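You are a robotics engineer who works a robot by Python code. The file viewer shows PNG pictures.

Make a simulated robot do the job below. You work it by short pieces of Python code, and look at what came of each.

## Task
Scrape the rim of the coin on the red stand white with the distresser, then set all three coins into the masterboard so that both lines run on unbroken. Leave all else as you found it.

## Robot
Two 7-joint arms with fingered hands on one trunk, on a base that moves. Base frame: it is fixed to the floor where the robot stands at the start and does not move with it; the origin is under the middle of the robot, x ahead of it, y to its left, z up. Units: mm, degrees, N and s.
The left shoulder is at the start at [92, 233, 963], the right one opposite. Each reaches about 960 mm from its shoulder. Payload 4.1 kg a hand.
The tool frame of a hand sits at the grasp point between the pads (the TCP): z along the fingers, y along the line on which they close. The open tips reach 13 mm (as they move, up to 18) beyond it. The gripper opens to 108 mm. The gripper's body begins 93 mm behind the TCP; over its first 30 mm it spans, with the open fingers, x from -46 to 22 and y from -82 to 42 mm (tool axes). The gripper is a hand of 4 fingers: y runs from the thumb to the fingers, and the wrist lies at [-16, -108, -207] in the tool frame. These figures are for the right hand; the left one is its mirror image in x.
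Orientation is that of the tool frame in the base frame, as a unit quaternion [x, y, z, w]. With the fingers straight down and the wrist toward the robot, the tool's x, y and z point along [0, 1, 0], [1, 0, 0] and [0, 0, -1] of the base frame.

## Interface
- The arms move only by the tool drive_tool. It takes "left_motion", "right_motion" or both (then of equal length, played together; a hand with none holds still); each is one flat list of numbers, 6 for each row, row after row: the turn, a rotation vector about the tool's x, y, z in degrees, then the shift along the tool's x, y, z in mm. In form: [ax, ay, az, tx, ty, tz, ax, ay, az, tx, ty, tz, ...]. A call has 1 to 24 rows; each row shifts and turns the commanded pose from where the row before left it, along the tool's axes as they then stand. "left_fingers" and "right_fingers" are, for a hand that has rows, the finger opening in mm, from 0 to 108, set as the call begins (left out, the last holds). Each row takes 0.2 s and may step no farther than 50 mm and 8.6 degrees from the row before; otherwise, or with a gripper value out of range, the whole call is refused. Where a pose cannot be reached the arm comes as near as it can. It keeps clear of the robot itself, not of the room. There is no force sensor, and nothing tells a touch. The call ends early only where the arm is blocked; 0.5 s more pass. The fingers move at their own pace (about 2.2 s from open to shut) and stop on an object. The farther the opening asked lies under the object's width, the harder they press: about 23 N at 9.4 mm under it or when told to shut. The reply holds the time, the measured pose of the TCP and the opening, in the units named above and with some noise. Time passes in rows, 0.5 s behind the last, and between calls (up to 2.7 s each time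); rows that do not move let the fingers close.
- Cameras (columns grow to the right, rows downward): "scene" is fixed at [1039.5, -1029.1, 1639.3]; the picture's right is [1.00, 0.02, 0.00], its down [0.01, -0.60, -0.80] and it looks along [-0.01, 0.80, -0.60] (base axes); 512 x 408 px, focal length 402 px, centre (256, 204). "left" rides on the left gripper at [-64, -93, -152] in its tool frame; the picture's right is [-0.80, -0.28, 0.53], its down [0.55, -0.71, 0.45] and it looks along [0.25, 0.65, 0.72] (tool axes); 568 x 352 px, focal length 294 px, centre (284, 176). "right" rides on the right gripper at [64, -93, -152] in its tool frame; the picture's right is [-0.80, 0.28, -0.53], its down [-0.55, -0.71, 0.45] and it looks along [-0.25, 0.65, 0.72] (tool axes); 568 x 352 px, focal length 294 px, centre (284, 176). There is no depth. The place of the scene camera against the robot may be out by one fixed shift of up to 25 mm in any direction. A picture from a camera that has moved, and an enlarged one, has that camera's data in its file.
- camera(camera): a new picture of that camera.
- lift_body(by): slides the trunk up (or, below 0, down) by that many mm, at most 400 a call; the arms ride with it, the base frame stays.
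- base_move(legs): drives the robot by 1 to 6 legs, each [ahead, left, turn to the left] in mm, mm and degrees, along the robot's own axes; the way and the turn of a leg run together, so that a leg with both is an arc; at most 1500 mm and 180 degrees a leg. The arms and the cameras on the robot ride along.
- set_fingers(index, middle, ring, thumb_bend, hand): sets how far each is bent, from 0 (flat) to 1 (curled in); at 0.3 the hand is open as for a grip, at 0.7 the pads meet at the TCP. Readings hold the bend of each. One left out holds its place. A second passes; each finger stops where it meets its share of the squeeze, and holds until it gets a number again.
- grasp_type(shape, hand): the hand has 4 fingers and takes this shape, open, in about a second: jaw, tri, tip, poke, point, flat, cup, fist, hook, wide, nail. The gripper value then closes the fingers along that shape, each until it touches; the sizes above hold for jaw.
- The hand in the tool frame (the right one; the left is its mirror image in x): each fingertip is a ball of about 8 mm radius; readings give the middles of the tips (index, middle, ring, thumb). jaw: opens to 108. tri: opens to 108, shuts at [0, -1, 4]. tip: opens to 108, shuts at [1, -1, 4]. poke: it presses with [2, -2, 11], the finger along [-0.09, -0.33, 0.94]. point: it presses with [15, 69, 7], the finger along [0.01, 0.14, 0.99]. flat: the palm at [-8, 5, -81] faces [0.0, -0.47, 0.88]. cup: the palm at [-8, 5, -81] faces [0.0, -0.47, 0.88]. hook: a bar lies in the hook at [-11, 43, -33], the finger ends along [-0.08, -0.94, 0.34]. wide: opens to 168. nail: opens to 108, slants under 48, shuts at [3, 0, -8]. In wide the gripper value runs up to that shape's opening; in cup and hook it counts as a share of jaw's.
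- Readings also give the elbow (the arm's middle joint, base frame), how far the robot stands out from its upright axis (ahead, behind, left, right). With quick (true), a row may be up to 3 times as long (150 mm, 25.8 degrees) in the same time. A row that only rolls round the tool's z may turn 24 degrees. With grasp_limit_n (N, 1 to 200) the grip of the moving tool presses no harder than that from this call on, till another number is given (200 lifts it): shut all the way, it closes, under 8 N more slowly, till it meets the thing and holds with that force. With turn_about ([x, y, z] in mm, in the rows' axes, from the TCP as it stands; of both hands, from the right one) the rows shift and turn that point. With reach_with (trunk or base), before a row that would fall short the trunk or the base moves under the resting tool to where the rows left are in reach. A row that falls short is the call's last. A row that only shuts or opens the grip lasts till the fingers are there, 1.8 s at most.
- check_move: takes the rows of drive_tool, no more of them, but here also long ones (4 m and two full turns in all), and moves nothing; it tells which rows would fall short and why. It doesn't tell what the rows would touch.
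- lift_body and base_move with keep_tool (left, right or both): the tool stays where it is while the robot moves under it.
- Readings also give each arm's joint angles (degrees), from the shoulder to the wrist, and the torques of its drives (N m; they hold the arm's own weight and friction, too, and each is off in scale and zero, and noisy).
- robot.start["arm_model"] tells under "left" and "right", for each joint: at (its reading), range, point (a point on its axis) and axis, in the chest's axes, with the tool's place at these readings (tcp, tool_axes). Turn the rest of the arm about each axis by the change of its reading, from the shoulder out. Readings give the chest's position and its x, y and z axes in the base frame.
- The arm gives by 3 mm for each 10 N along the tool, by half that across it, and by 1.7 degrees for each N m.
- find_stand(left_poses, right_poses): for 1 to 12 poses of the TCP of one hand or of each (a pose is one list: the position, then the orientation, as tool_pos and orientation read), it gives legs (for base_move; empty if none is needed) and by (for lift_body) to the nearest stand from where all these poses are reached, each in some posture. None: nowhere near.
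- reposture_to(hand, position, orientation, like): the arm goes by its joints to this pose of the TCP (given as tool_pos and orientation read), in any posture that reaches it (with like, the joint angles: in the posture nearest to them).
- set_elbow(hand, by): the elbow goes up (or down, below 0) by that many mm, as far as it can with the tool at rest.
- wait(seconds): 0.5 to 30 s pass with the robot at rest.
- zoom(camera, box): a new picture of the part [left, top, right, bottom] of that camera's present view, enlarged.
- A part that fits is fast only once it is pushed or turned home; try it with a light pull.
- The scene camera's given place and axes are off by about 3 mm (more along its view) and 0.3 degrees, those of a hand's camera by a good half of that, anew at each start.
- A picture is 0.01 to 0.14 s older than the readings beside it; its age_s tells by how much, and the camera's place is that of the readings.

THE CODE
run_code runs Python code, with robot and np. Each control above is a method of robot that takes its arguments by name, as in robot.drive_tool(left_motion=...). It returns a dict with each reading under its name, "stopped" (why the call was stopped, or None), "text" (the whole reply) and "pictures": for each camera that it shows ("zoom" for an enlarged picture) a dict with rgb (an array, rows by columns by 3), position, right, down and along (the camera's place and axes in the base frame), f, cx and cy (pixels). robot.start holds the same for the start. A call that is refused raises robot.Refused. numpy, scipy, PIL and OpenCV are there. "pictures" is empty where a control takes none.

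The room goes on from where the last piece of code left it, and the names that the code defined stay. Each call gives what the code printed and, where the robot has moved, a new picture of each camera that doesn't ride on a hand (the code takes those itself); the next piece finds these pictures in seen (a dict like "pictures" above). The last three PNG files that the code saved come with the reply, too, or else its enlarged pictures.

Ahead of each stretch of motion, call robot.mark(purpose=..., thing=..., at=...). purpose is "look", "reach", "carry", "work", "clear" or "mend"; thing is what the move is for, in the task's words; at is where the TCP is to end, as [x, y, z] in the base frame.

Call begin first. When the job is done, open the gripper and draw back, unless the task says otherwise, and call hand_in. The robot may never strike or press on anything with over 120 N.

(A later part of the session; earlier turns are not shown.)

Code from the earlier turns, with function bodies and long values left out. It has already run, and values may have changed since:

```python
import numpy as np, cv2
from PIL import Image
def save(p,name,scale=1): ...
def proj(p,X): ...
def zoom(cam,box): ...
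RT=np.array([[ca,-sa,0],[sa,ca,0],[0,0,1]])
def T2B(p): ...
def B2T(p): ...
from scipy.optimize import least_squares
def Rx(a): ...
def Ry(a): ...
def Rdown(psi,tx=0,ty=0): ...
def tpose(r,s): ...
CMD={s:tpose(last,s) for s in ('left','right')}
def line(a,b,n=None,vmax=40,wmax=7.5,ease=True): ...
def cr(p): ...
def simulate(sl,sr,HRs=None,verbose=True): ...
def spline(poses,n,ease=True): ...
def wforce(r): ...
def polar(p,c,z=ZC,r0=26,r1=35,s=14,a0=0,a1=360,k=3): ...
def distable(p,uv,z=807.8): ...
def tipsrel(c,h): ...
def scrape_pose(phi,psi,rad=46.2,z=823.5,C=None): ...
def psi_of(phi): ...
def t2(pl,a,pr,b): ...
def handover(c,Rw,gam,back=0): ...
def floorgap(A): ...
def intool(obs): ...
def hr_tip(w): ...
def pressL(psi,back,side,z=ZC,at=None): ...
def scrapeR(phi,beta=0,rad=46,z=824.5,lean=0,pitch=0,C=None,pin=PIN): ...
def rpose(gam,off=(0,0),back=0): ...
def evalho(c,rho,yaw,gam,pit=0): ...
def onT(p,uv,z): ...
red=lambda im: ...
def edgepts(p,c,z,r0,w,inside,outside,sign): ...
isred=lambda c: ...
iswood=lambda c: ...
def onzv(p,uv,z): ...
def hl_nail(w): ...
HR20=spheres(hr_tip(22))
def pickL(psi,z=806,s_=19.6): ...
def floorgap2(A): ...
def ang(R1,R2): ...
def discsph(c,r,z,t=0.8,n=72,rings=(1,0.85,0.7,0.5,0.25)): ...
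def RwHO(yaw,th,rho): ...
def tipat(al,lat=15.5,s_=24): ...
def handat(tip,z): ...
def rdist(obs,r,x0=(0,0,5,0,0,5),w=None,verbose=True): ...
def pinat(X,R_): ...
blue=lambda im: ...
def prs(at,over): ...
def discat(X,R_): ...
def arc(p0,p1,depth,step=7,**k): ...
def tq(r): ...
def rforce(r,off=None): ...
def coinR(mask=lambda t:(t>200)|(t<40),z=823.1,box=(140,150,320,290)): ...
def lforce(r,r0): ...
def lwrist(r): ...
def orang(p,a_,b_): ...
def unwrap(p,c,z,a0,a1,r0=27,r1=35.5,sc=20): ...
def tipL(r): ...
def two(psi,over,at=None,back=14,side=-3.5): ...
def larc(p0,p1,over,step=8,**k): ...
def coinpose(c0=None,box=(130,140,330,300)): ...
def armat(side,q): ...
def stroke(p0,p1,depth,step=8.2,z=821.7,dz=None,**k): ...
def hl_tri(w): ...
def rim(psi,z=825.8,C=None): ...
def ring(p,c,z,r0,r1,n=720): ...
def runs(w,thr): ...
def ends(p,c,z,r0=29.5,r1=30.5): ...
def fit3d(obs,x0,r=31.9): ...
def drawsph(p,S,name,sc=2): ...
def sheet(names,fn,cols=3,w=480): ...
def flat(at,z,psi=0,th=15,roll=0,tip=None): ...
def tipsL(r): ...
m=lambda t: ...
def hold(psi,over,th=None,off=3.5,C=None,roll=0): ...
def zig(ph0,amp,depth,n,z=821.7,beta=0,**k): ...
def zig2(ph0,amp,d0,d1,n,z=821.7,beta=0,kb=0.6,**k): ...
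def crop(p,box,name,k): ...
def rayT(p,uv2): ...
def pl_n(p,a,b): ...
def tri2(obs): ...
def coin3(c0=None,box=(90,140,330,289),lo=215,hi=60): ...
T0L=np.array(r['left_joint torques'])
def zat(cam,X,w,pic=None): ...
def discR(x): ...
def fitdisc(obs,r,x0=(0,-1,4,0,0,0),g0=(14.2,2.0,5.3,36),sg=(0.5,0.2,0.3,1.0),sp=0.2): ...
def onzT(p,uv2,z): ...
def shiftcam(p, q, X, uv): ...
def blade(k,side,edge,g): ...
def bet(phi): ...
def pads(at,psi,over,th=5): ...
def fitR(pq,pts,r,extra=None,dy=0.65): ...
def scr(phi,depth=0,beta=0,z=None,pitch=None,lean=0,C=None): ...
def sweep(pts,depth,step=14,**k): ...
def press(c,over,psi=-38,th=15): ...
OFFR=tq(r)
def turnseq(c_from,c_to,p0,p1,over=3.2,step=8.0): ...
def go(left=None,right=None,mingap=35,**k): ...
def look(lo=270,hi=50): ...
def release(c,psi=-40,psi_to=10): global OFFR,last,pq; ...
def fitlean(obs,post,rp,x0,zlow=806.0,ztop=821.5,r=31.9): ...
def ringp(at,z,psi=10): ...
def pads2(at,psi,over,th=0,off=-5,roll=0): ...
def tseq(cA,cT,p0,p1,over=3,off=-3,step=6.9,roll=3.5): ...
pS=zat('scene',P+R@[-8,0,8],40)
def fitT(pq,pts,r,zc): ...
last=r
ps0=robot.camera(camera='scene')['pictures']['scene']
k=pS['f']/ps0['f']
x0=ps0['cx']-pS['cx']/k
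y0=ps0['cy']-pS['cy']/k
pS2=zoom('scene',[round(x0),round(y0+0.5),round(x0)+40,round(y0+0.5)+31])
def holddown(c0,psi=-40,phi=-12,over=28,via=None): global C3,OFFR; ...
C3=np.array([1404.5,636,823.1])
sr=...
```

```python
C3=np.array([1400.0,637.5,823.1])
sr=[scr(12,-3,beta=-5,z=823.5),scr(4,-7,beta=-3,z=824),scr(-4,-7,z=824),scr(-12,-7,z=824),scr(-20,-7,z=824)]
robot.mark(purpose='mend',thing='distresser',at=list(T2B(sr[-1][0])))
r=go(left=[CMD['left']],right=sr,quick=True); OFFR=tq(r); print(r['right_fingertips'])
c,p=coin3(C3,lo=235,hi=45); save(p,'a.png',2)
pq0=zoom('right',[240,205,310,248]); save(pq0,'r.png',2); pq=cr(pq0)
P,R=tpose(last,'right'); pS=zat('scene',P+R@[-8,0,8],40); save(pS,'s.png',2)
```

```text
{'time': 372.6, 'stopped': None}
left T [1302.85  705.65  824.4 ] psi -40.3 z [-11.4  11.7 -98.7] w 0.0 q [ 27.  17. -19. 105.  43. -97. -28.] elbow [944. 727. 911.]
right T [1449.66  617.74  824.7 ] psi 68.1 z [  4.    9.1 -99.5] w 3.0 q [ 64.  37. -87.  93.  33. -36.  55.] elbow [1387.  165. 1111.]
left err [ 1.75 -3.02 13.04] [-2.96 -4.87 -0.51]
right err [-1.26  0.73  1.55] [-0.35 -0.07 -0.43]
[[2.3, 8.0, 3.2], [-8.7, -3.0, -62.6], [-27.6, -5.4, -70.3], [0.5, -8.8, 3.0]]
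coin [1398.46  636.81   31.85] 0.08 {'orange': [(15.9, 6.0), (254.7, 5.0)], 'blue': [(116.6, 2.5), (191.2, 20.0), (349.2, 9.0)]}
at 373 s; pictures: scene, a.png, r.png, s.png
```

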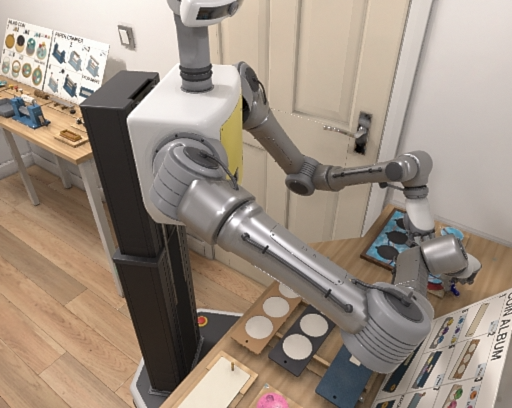

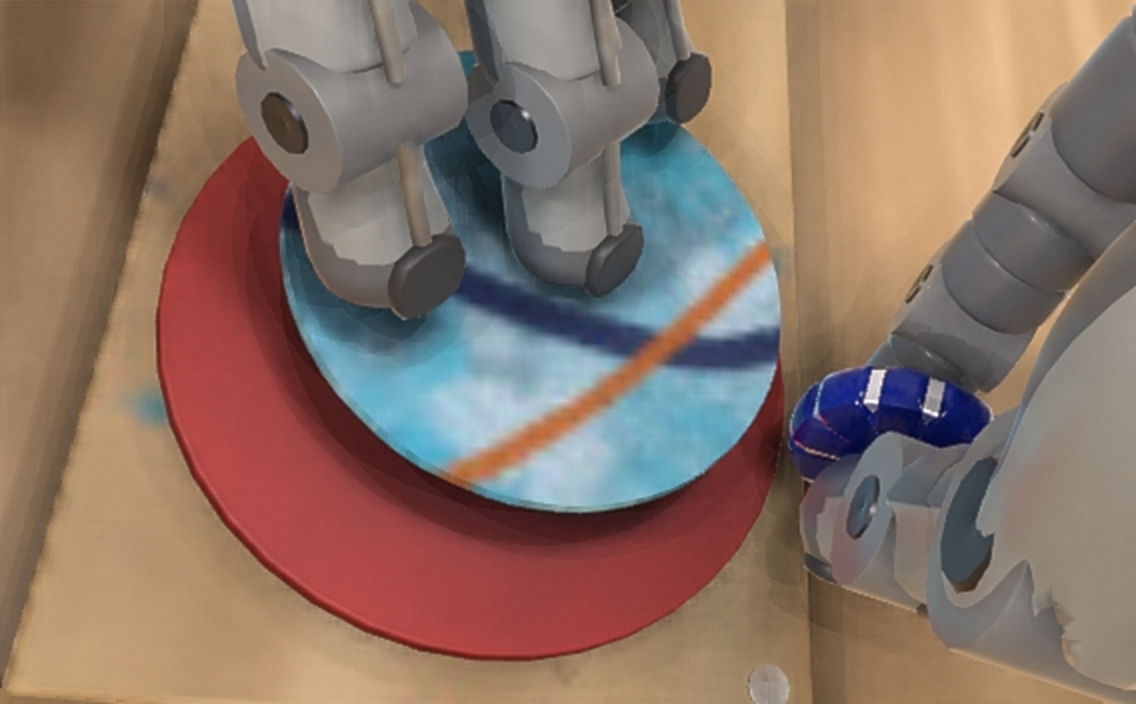

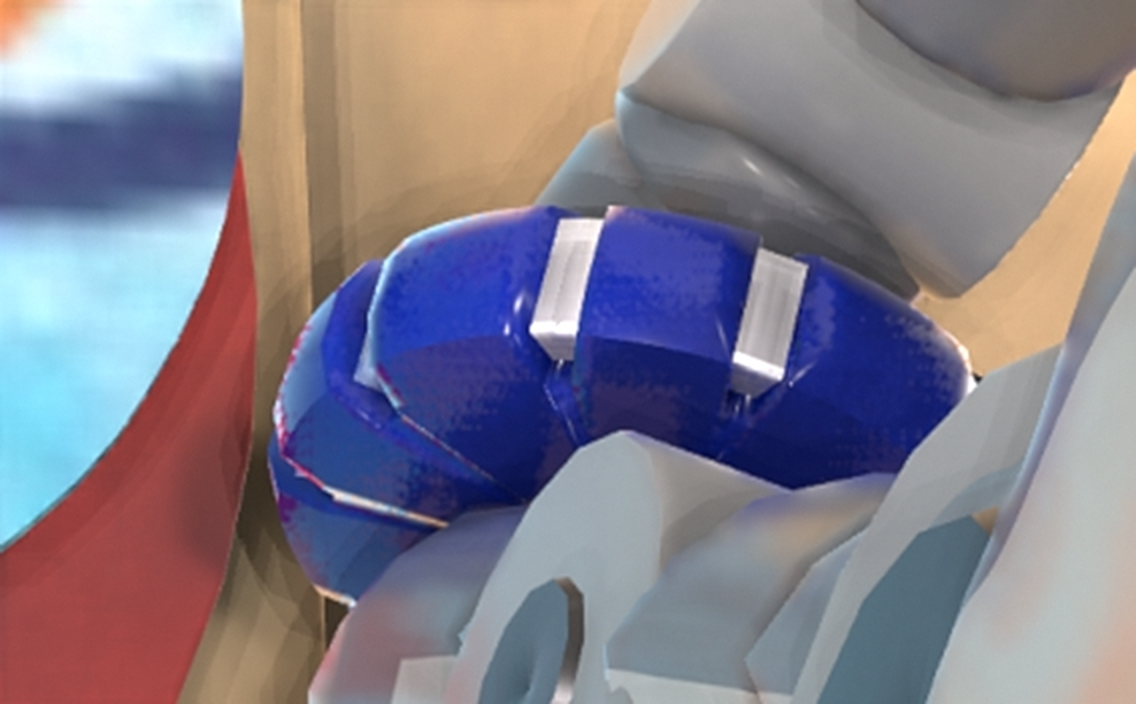

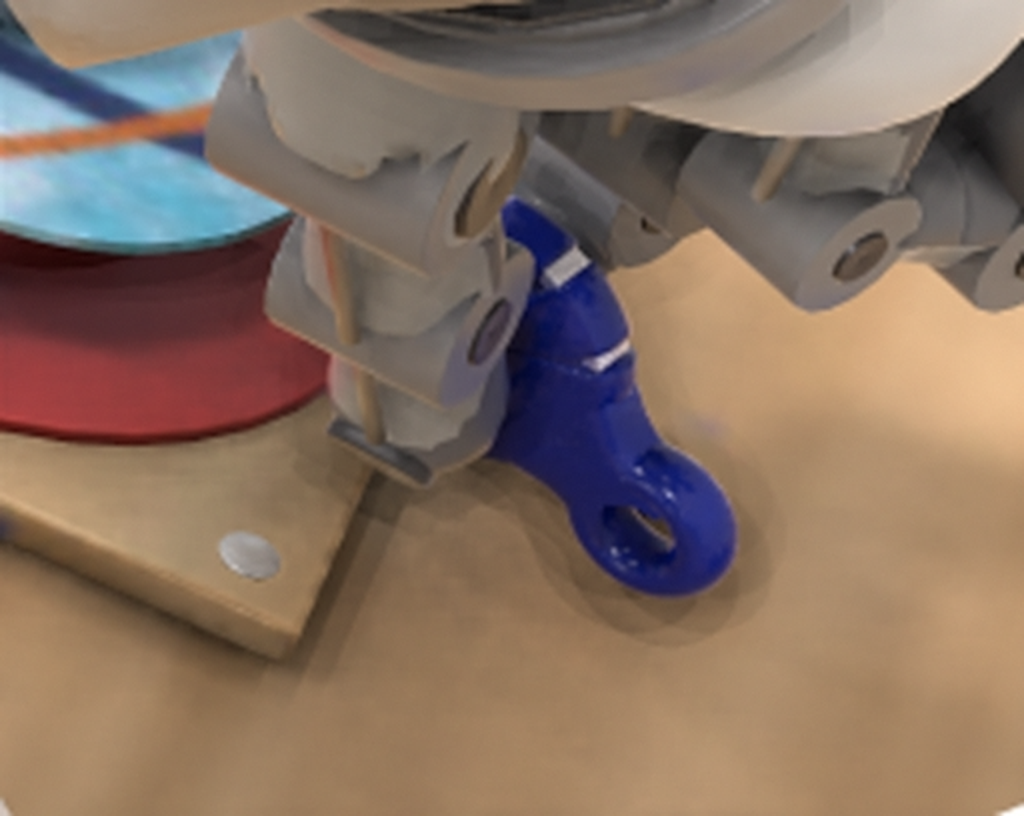

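```python
pts=[(2,1,1,(757,248)),(2,1,-1,(808,265)),(2,-1,1,(733,361)),(2,-1,-1,(783,377)),(3,1,1,(561,220)),(3,1,-1,(603,220)),(3,-1,1,(530,329)),(3,-1,-1,(577,331)),(4,-1,1,(355,379))]
nt,Rd=fitR(pq,pts,last)
```

```text
centre [2.3 0.9 0.8] tilts [ 6.  -0.5 21. ] notch [16.1  0.9  0. ] normal [ 1.   -0.   -0.05] axis [0.01 0.99 0.1 ] res 3.2
at 373 s; pictures: none, as the robot has not moved
```

```python
NOTCH=np.array([16.1,0.9,-0.85]); YAW=0.5; PIT=-6; ZN=822.0
C3=np.array([1399.0,637.0,823.1])
sr=[scr(-22,-4,z=821.8),scr(-24,-2,z=821.8)]
robot.mark(purpose='reach',thing='rim of the coin on the red stand',at=list(T2B(sr[-1][0])))
r=go(left=[CMD['left']],right=sr); c=look(lo=235)
```

```text
{'time': 373.5, 'stopped': None}
left T [1302.91  705.57  824.5 ] psi -40.3 z [-11.4  11.7 -98.7] w 0.0 q [ 27.  17. -19. 105.  43. -97. -28.] elbow [944. 727. 915.]
right T [1444.22  618.25  821.8 ] psi 65.2 z [  4.4   9.  -99.5] w 3.0 q [ 62.  37. -86.  94.  30. -40.  59.] elbow [1385.  165. 1101.]
left err [ 1.81 -3.1  13.14] [-2.96 -4.87 -0.51]
right err [-0.25  2.53  0.94] [-0.28 -0.04 -0.3 ]
[1398.5  638.5  826.6] [[2.3, 8.0, 3.2], [0.5, -8.8, 3.0]] F [-1.3  0.1]
coin [1399.92  636.65   32.59] 0.08 {'orange': [(14.8, 6.0), (256.2, 6.0)], 'blue': [(348.4, 10.0)]}
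notch [1429.94  625.74  822.69] 31.9 phi -20.0
at 373 s; pictures: scene, a.png, r.png
```

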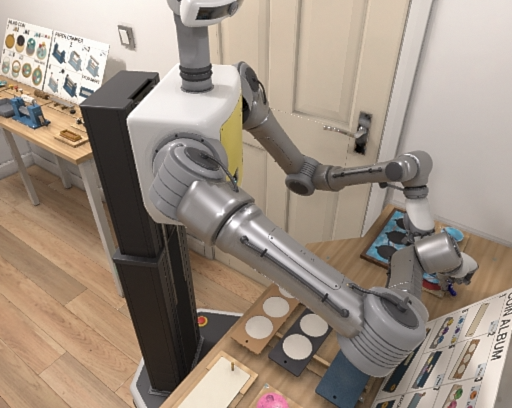

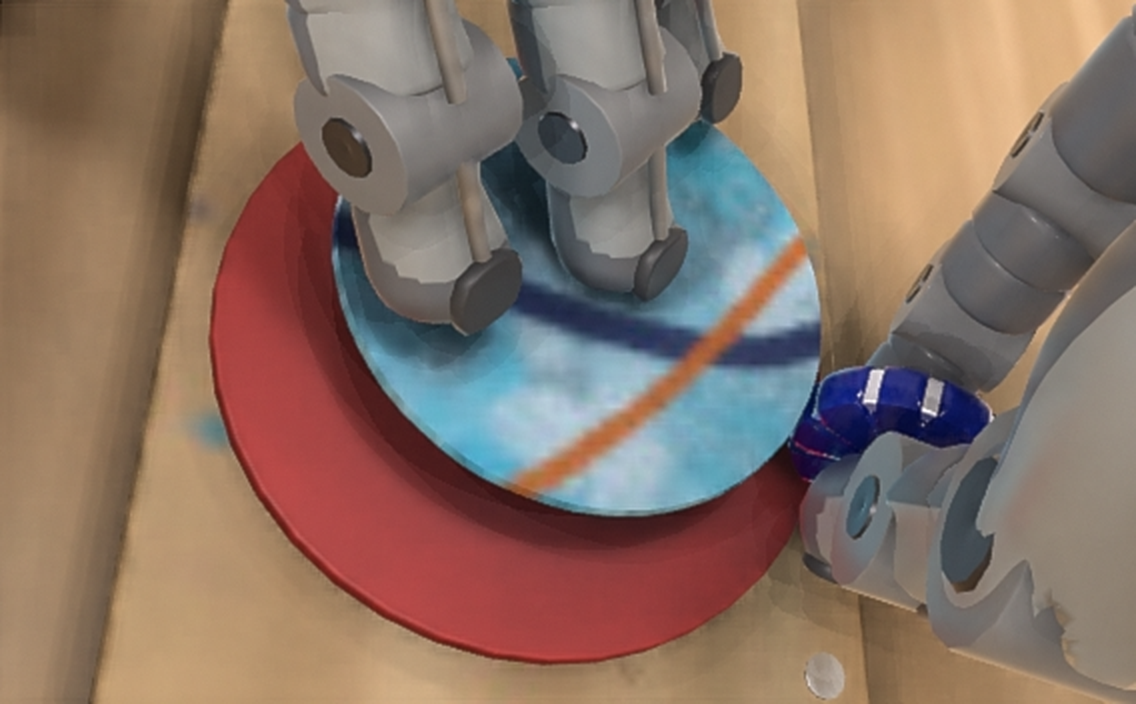

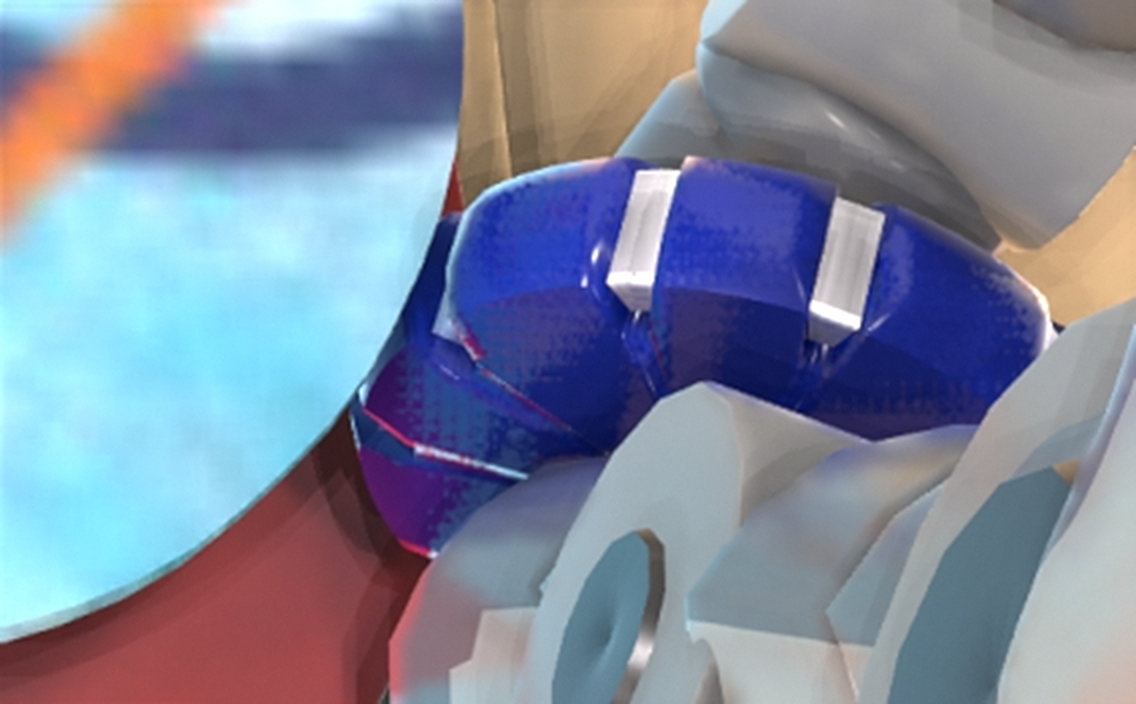

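```python
sr=[scr(-27,0.5,z=821.8),scr(-32,2,z=821.7),scr(-38,3.5,z=821.8),scr(-44,4.5,z=822.0)]
robot.mark(purpose='work',thing='rim of the coin on the red stand',at=list(T2B(sr[-1][0])))
r=go(left=[CMD['left']],right=sr); c=look(lo=255)
```

```text
{'time': 374.9, 'stopped': None}
left T [1304.88  705.71  826.1 ] psi -40.3 z [-11.3  11.6 -98.7] w 0.0 q [ 27.  17. -19. 105.  43. -97. -28.] elbow [943. 728. 914.]
right T [1433.92  603.4   821.4 ] psi 45.0 z [  7.9   6.9 -99.5] w 2.2 q [ 56.  33. -80.  99.  18. -61.  76.] elbow [1366.  165. 1062.]
left err [ 3.78 -2.96 14.74] [-3.04 -4.95 -0.51]
right err [ 4.15 -2.57  0.34] [-0.28 -0.26 -0.54]
[1400.3  639.4  828.5] [[1.1, 9.2, 4.0], [0.5, -8.8, 3.0]] F [-8.8  5.2]
coin [1400.83  636.76   32.16] 0.05 {'orange': [(14.4, 6.0), (255.1, 6.0)], 'blue': [(347.6, 9.0)]}
notch [1423.11  615.37  822.23] 30.9 phi -43.8
at 375 s; pictures: scene, a.png, r.png
```

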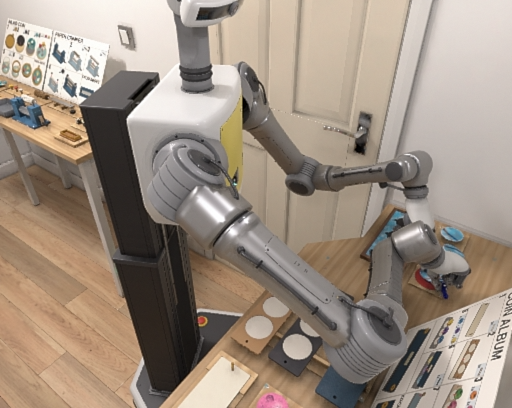

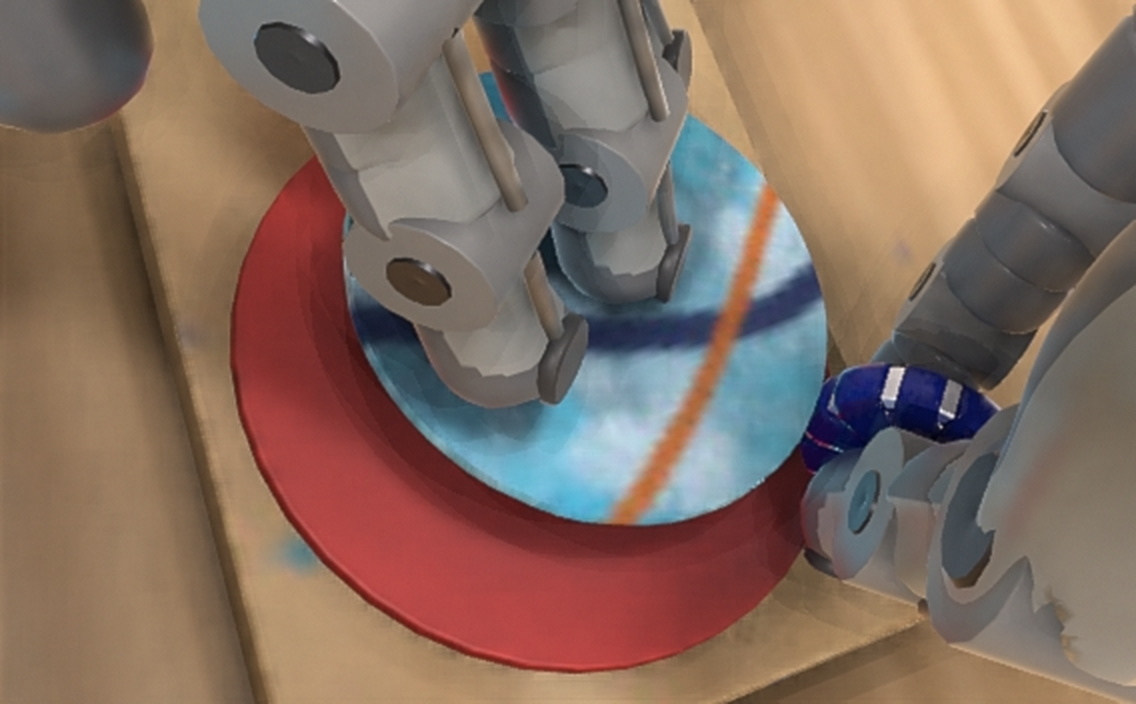

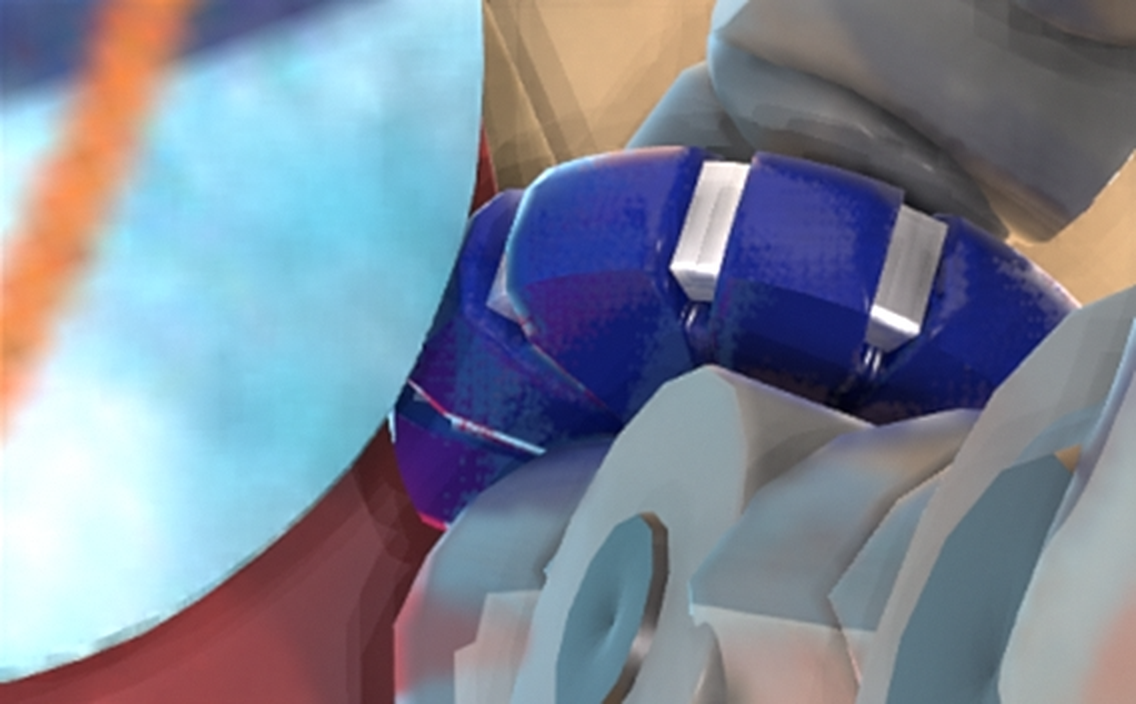

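```python
DC=np.array([2.3,0.9,-0.3])
def dpose(at,z,lam,psi=55):
    R_=Rdown(psi)@Rx(-6)@Ry(lam); return np.array([at[0],at[1],z])-R_@DC,R_
spot=(1468,598)
sr=[scr(-44,-2,z=822.5),scr(-43,-9,z=824.5)]+spline([scr(-43,-9,z=824.5),dpose((1458,602),828,10,52),dpose(spot,825,17)],4)+line(dpose(spot,825,17),dpose(spot,814.3,17),n=4)+[dpose(spot,814.3,17)]
sr+=line(dpose(spot,814.3,17),dpose(spot,826,14),n=2)+spline([dpose(spot,826,14),scr(-33,-14,z=825,lean=4),scr(-30,-7,z=824)],4)
print(simulate([tpose(last,'left')],sr,HR20,verbose=False).min(0).round())
robot.mark(purpose='mend',thing='distresser',at=list(T2B(sr[-1][0])))
r=go(left=[CMD['left']],right=sr); OFFR=tq(r); print(r['right_fingertips'])
c,p=coin3(C3,lo=235,hi=45); save(p,'a.png',2)
pq0=zoom('right',[240,205,310,248]); save(pq0,'r.png',2); pq=cr(pq0)
P,R=tpose(last,'right'); pS=zat('scene',P+R@[-8,0,8],40); save(pS,'s.png',2)
```

```text
[  34.   93.  184.   76.  -19.    0.    0.  727.  914. 1062.  -97.  -60.]
{'time': 378.8, 'stopped': None}
left T [1304.03  705.    825.1 ] psi -40.3 z [-11.4  12.  -98.6] w 0.0 q [ 27.  17. -19. 104.  42. -97. -28.] elbow [941. 730. 916.]
right T [1444.43  609.29  822.8 ] psi 59.3 z [  5.1   8.8 -99.5] w 2.2 q [ 59.  36. -82.  96.  26. -46.  63.] elbow [1378.  158. 1088.]
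left err [ 2.93 -3.66 13.74] [-2.79 -4.88 -0.53]
right err [-1.89  0.71 -0.26] [-0.13  0.13 -0.21]
[[1.9, 8.1, 4.0], [-8.7, -3.0, -62.6], [-27.6, -5.4, -70.3], [0.5, -8.8, 3.0]]
coin [1398.98  636.62   32.3 ] 0.07 {'orange': [(14.8, 6.0), (167.7, 6.0), (255.1, 6.0)], 'blue': [(111.6, 2.5), (184.7, 13.0), (199.8, 13.5), (348.2, 9.0)]}
at 379 s; pictures: scene, a.png, r.png, s.png
```

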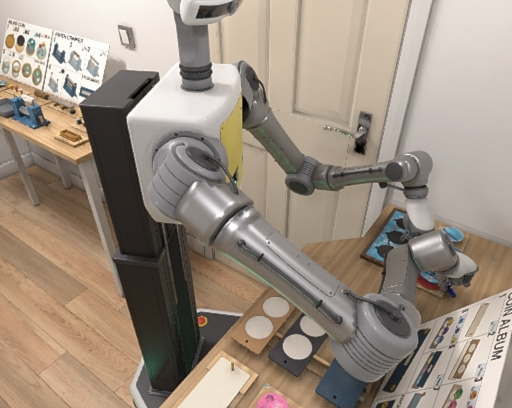

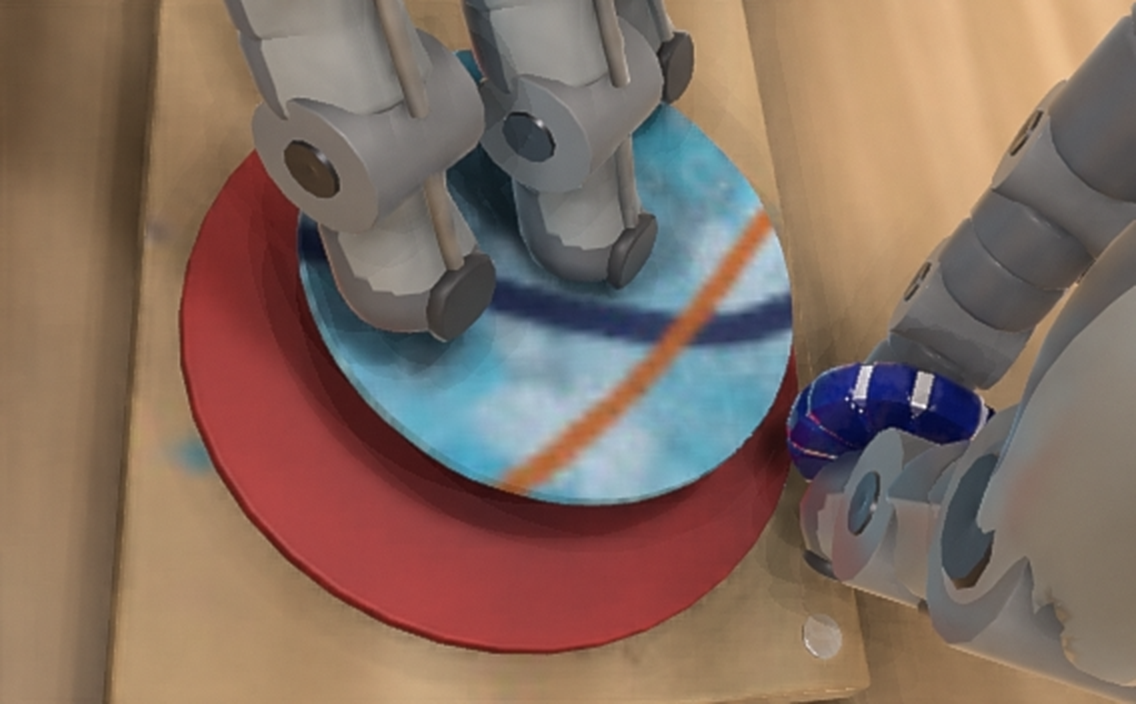

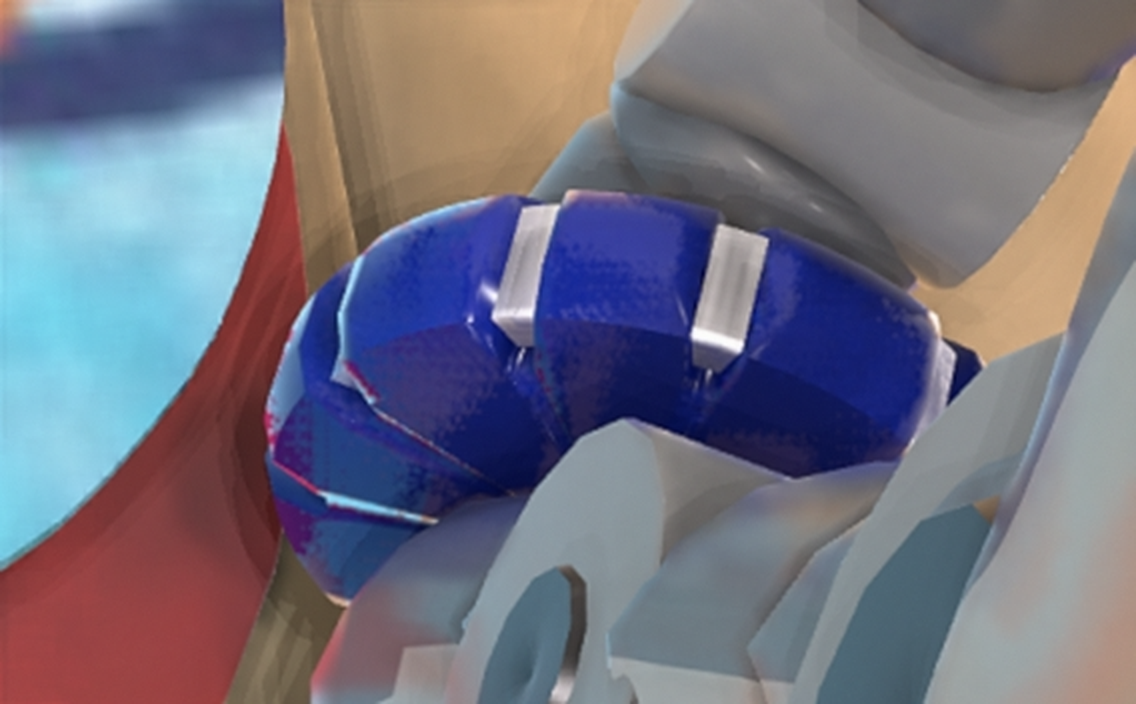

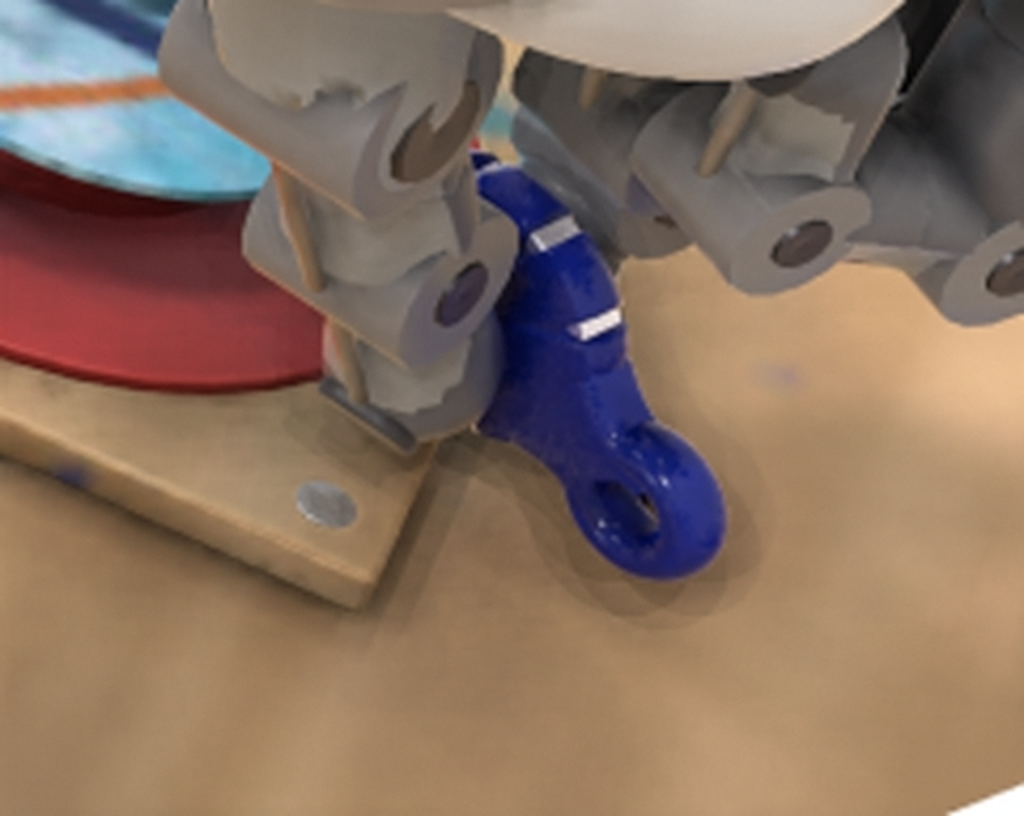

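```python
pz=zoom('scene',[420,280,512,408]); save(pz,'s.png',2)
A=np.array(Image.open('s2.png').convert('L')).astype(np.float32); B=np.array(Image.open('s.png').convert('L')).astype(np.float32)
for box in ((760,380,1000,560),(600,440,800,700),(700,660,900,800)):
    x0,y0,x1,y1=box; m=cv2.matchTemplate(B[y0-12:y1+12,x0-12:x1+12],A[y0:y1,x0:x1],cv2.TM_CCOEFF_NORMED); print(np.array(np.unravel_index(m.argmax(),m.shape))-12,m.max().round(3))
pts=[(2,1,1,(718,223)),(2,1,-1,(768,238)),(2,-1,1,(692,334)),(2,-1,-1,(742,348)),(3,1,1,(524,208)),(3,1,-1,(561,205)),(3,-1,1,(492,317)),(4,-1,1,(331,378))]
nt,Rd=fitR(pq,pts,last)
_go2=go
def go(left=None,right=None,minpost=12,**k):
    if right and len(right)>1:
        o=simulate(left or [CMD['left']],right,HR20,verbose=False); print('least gap hands',o[:,0].min().round(),'right to wall/poster',o[:,3].min().round(),o[:,4].min().round(),'right elbow z',o[:,9].min().round())
        assert o[:,4].min()>=minpost and o[:,3].min()>=15 and o[:,9].min()>=900,'right arm too near'
    return _go2(left=left,right=right,**k)
```

```text
[0 0] 0.999
[0 0] 0.945
[0 0] 0.922
centre [ 2.3  1.1 -1.8] tilts [ 5.7 -0.3 15.4] notch [16.   0.9 -1.2] normal [ 1.   -0.01  0.05] axis [0.01 1.   0.1 ] res 2.7
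at 379 s; pictures: s.png
```

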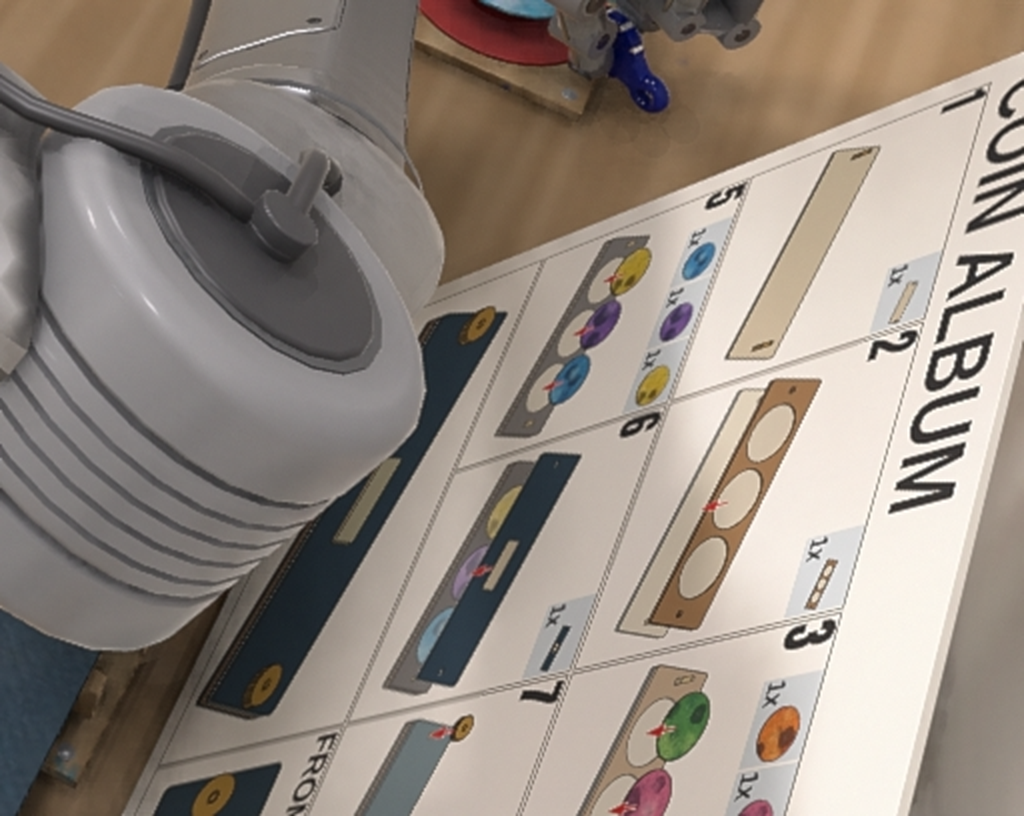

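```python
pk=cr(zoom('right',[235,208,305,251])); P,R=tpose(last,'right'); g=(13.78,1.85,5.2,0,36)
def loaded(pts,rimpts,ft,upv):
    pin=np.array(ft).mean(0)+[0,0.65,0]
    for dy in (-1,0,1):
        def f(x):
            Rd=discR(x); X=np.array([P+R@(x[:3]+Rd@blade(k,s,e,g)) for k,s,e,_ in pts])
            return np.r_[((proj(pk,X@RT.T)*2-np.array([q[3] for q in pts]))/2*170/pk['f']).ravel()/0.12,((pin+[0,dy,0]-x[:3])@Rd[:,1])/0.1,(x[3]-5)/5,x[4]/8]
        s=least_squares(f,[0,-1,4,6,0,5.]); x=s.x; Rd=discR(x); o=R.T@(B2T(pk['position'])-P)
        print(dy,'centre',x[:3].round(1),'spin',x[3:].round(1),'C',(x[:3]+Rd@blade(4,0,0,g)).round(1),'res',np.abs(s.fun).max().round(1))
        for h in upv:
            up=np.array([0,0.1,-0.995]); Q=np.array([o+(R.T@rayT(pk,q))*((h-o@up)/((R.T@rayT(pk,q))@up)) for q in rimpts]); Qd=(Q-x[:3])@Rd
            cf=np.polyfit(Qd[:,1],Qd[:,0],2); zf=np.polyfit(Qd[:,1],Qd[:,2],1); xx=np.polyval(cf,0); zz=np.polyval(zf,0)+0.8
            print('   top',h,'radius of rim from disc centre',np.hypot(xx,zz).round(2),'angle from eyelet',(180+np.degrees(np.arctan2(zz,xx))).round(0))
loaded([(2,1,1,(903,205)),(2,1,-1,(948,224)),(2,-1,1,(871,314)),(2,-1,-1,(920,327)),(3,1,1,(703,160)),(3,1,-1,(749,164)),(3,-1,1,(671,268)),(3,-1,-1,(718,273)),(4,-1,1,(487,303))],[(483,20),(480,120),(470,215),(440,305),(405,385),(355,458),(280,540)],[[1.1,9.2,4.0],[0.5,-8.8,3.0]],(0.2,1.7,3.2))
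print('earlier, seated')
loaded([(2,1,1,(700,321)),(2,1,-1,(750,329)),(2,-1,-1,(735,392)),(3,1,1,(524,326)),(3,-1,1,(490,432))],[(445,60),(453,160),(450,260),(440,340),(378,508),(345,568),(270,635)],[[2.1,7.2,3.8],[1.9,-10.1,2.8]],(-11.7,-10.2,-8.7))
```

```text
-1 centre [ 1.   0.7 -2.8] spin [ 6.9  2.  25.4] C [14.7  1.4 -4.6] res 2.1
   top 0.2 radius of rim from disc centre 15.2 angle from eyelet 220.0
   top 1.7 radius of rim from disc centre 15.45 angle from eyelet 214.0
   top 3.2 radius of rim from disc centre 15.9 angle from eyelet 208.0
0 centre [ 0.7  1.5 -1.8] spin [ 6.5  1.3 25.9] C [14.3  2.  -3.6] res 1.9
   top 0.2 radius of rim from disc centre 15.34 angle from eyelet 217.0
   top 1.7 radius of rim from disc centre 15.71 angle from eyelet 211.0
   top 3.2 radius of rim from disc centre 16.28 angle from eyelet 205.0
1 centre [ 0.4  2.3 -0.7] spin [ 6.1  0.7 26.4] C [14.   2.7 -2.7] res 1.8
   top 0.2 radius of rim from disc centre 15.56 angle from eyelet 213.0
   top 1.7 radius of rim from disc centre 16.06 angle from eyelet 208.0
   top 3.2 radius of rim from disc centre 16.75 angle from eyelet 202.0
earlier, seated
-1 centre [-1.9 -2.9  5.3] spin [18.8  6.3  3.3] C [11.4 -2.6  8.9] res 4.0
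   top -11.7 radius of rim from disc centre 14.47 angle from eyelet 212.0
   top -10.2 radius of rim from disc centre 14.09 angle from eyelet 206.0
   top -8.7 radius of rim from disc centre 13.95 angle from eyelet 200.0
0 centre [-2.3 -2.3  6.4] spin [18.7  5.9  3.5] C [11.  -2.   9.8] res 3.9
   top -11.7 radius of rim from disc centre 14.22 angle from eyelet 209.0
   top -10.2 radius of rim from disc centre 13.99 angle from eyelet 202.0
   top -8.7 radius of rim from disc centre 14.0 angle from eyelet 196.0
1 centre [-2.7 -1.6  7.4] spin [18.6  5.5  3.8] C [10.7 -1.4 10.8] res 3.9
   top -11.7 radius of rim from disc centre 14.06 angle from eyelet 205.0
   top -10.2 radius of rim from disc centre 13.97 angle from eyelet 199.0
   top -8.7 radius of rim from disc centre 14.14 angle from eyelet 192.0
at 379 s; pictures: 731_zoom.png
```

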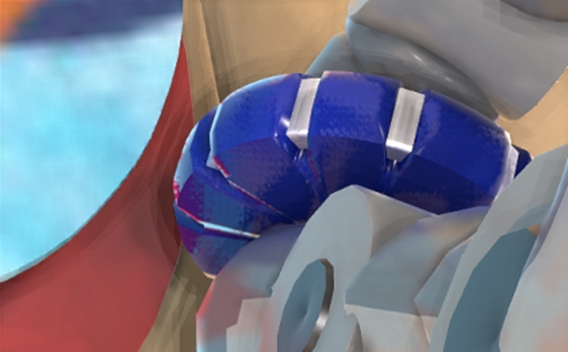

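```python
NOTCH=np.array([16.0,0.9,-2.6]); ZN=822.0; C3=np.array([1399.5,636.7,823.1])
sr=[scr(-30,-4,z=821.8),scr(-30,-2,z=821.5),scr(-32,0.5,z=821.5),scr(-36,2,z=821.7),scr(-42,3,z=822),scr(-48,3.5,z=822)]
robot.mark(purpose='work',thing='rim of the coin on the red stand',at=list(T2B(sr[-1][0])))
r=go(left=[CMD['left']],right=sr); c=look(lo=255)
```

```text
least gap hands 36.0 right to wall/poster 122.0 60.0 right elbow z 1051.0
{'time': 380.5, 'stopped': None}
left T [1303.99  704.    825.8 ] psi -40.3 z [-11.4  12.  -98.6] w 0.0 q [ 27.  17. -19. 104.  43. -97. -28.] elbow [942. 729. 916.]
right T [1431.36  602.01  822.3 ] psi 40.9 z [  8.8   7.1 -99.4] w 2.5 q [ 54.  32. -79.  99.  16. -65.  79.] elbow [1360.  168. 1051.]
left err [ 2.89 -4.66 14.44] [-2.79 -4.88 -0.53]
right err [ 2.59 -1.04  2.98] [ 0.17 -0.5  -0.59]
[1399.6  637.2  828.2] [[2.4, 8.8, 4.2], [1.0, -7.3, 2.1]] F [-5.4 10.7]
coin [1399.68  636.7    32.49] 0.03 {'orange': [(13.6, 6.0), (255.8, 6.5)], 'blue': [(98.0, 3.5), (346.9, 9.5)]}
notch [1421.33  614.5   824.93] 31.0 phi -45.7
at 380 s; pictures: scene, a.png, r.png
```

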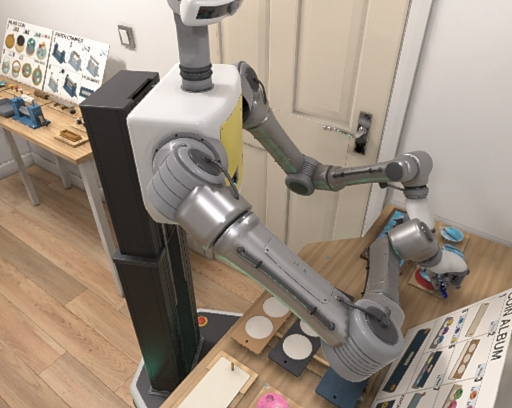

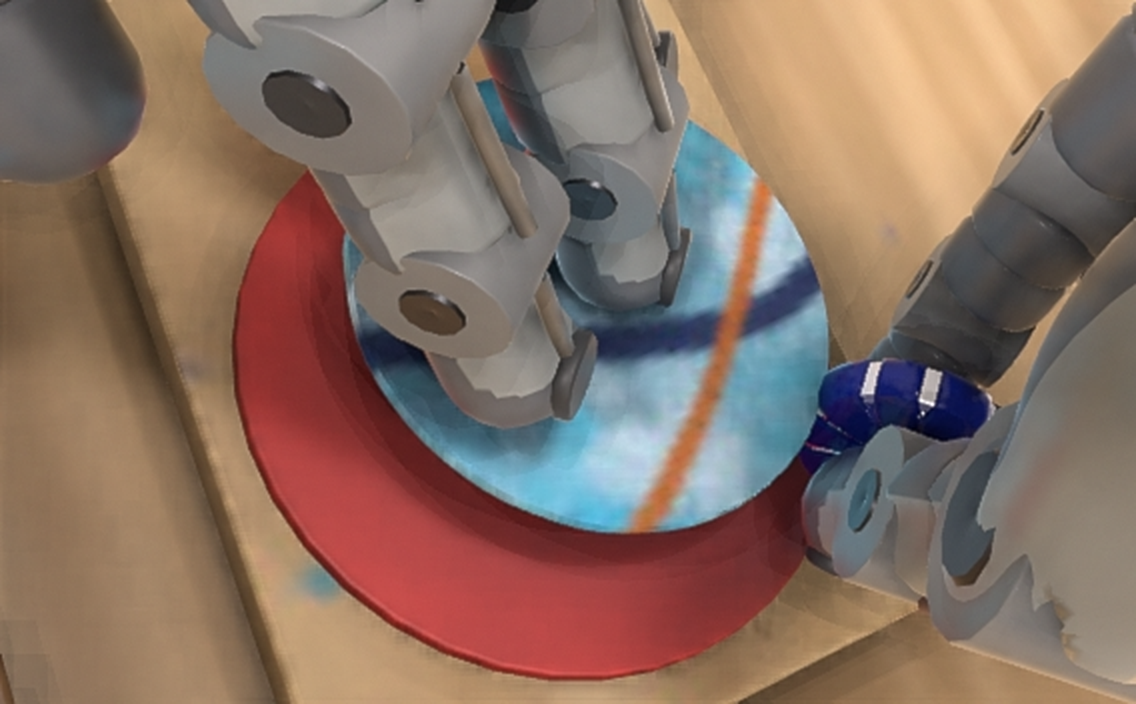

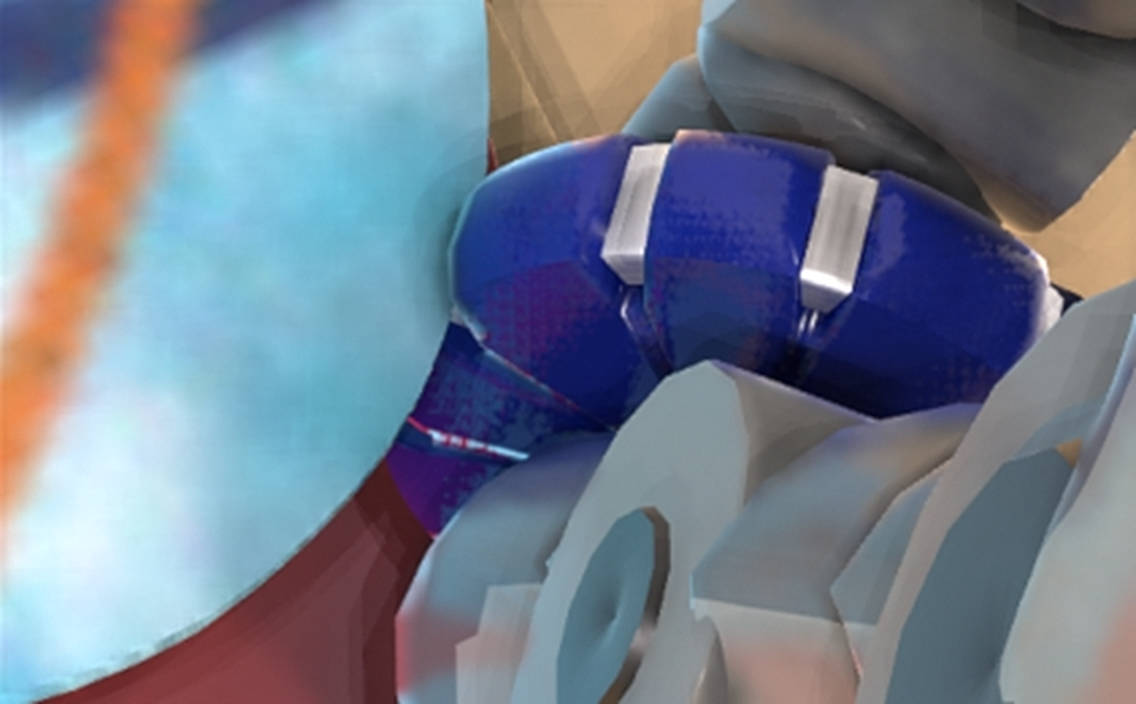

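```python
ZN=823.4
sr=[scr(-50,4,z=822.8)]+sweep([-50,-99],4.5,step=11)
robot.mark(purpose='work',thing='rim of the coin on the red stand',at=list(T2B(sr[-1][0])))
r=go(left=[CMD['left']],right=sr,quick=True); c=look(lo=270)
```

```text
least gap hands 17.0 right to wall/poster 143.0 95.0 right elbow z 1004.0
{'time': 382.3, 'stopped': None}
left T [1303.52  705.38  825.4 ] psi -40.1 z [-11.3  11.8 -98.7] w 0.0 q [ 27.  17. -19. 104.  42. -96. -28.] elbow [943. 728. 912.]
right T [1395.54  592.68  822.  ] psi 3.6 z [ 11.2   0.1 -99.4] w 2.8 q [  50.   18.  -74.   96.   10. -101.  104.] elbow [1315.  232. 1001.]
left err [ 2.42 -3.28 14.04] [-2.86 -4.98 -0.3 ]
right err [-0.16 -0.76  1.28] [-0.3  -0.42 -0.58]
[1400.1  639.7  827.2] [[1.2, 9.2, 4.2], [1.0, -7.3, 2.1]] F [-6.   4.6]
coin [1400.61  638.88   32.69] 0.04 {'orange': [(5.1, 6.0), (249.8, 6.0)], 'blue': [(177.5, 11.0), (338.3, 8.0)]}
notch [1395.16  608.7   824.59] 30.7 phi -100.2
at 382 s; pictures: scene, a.png, r.png
```

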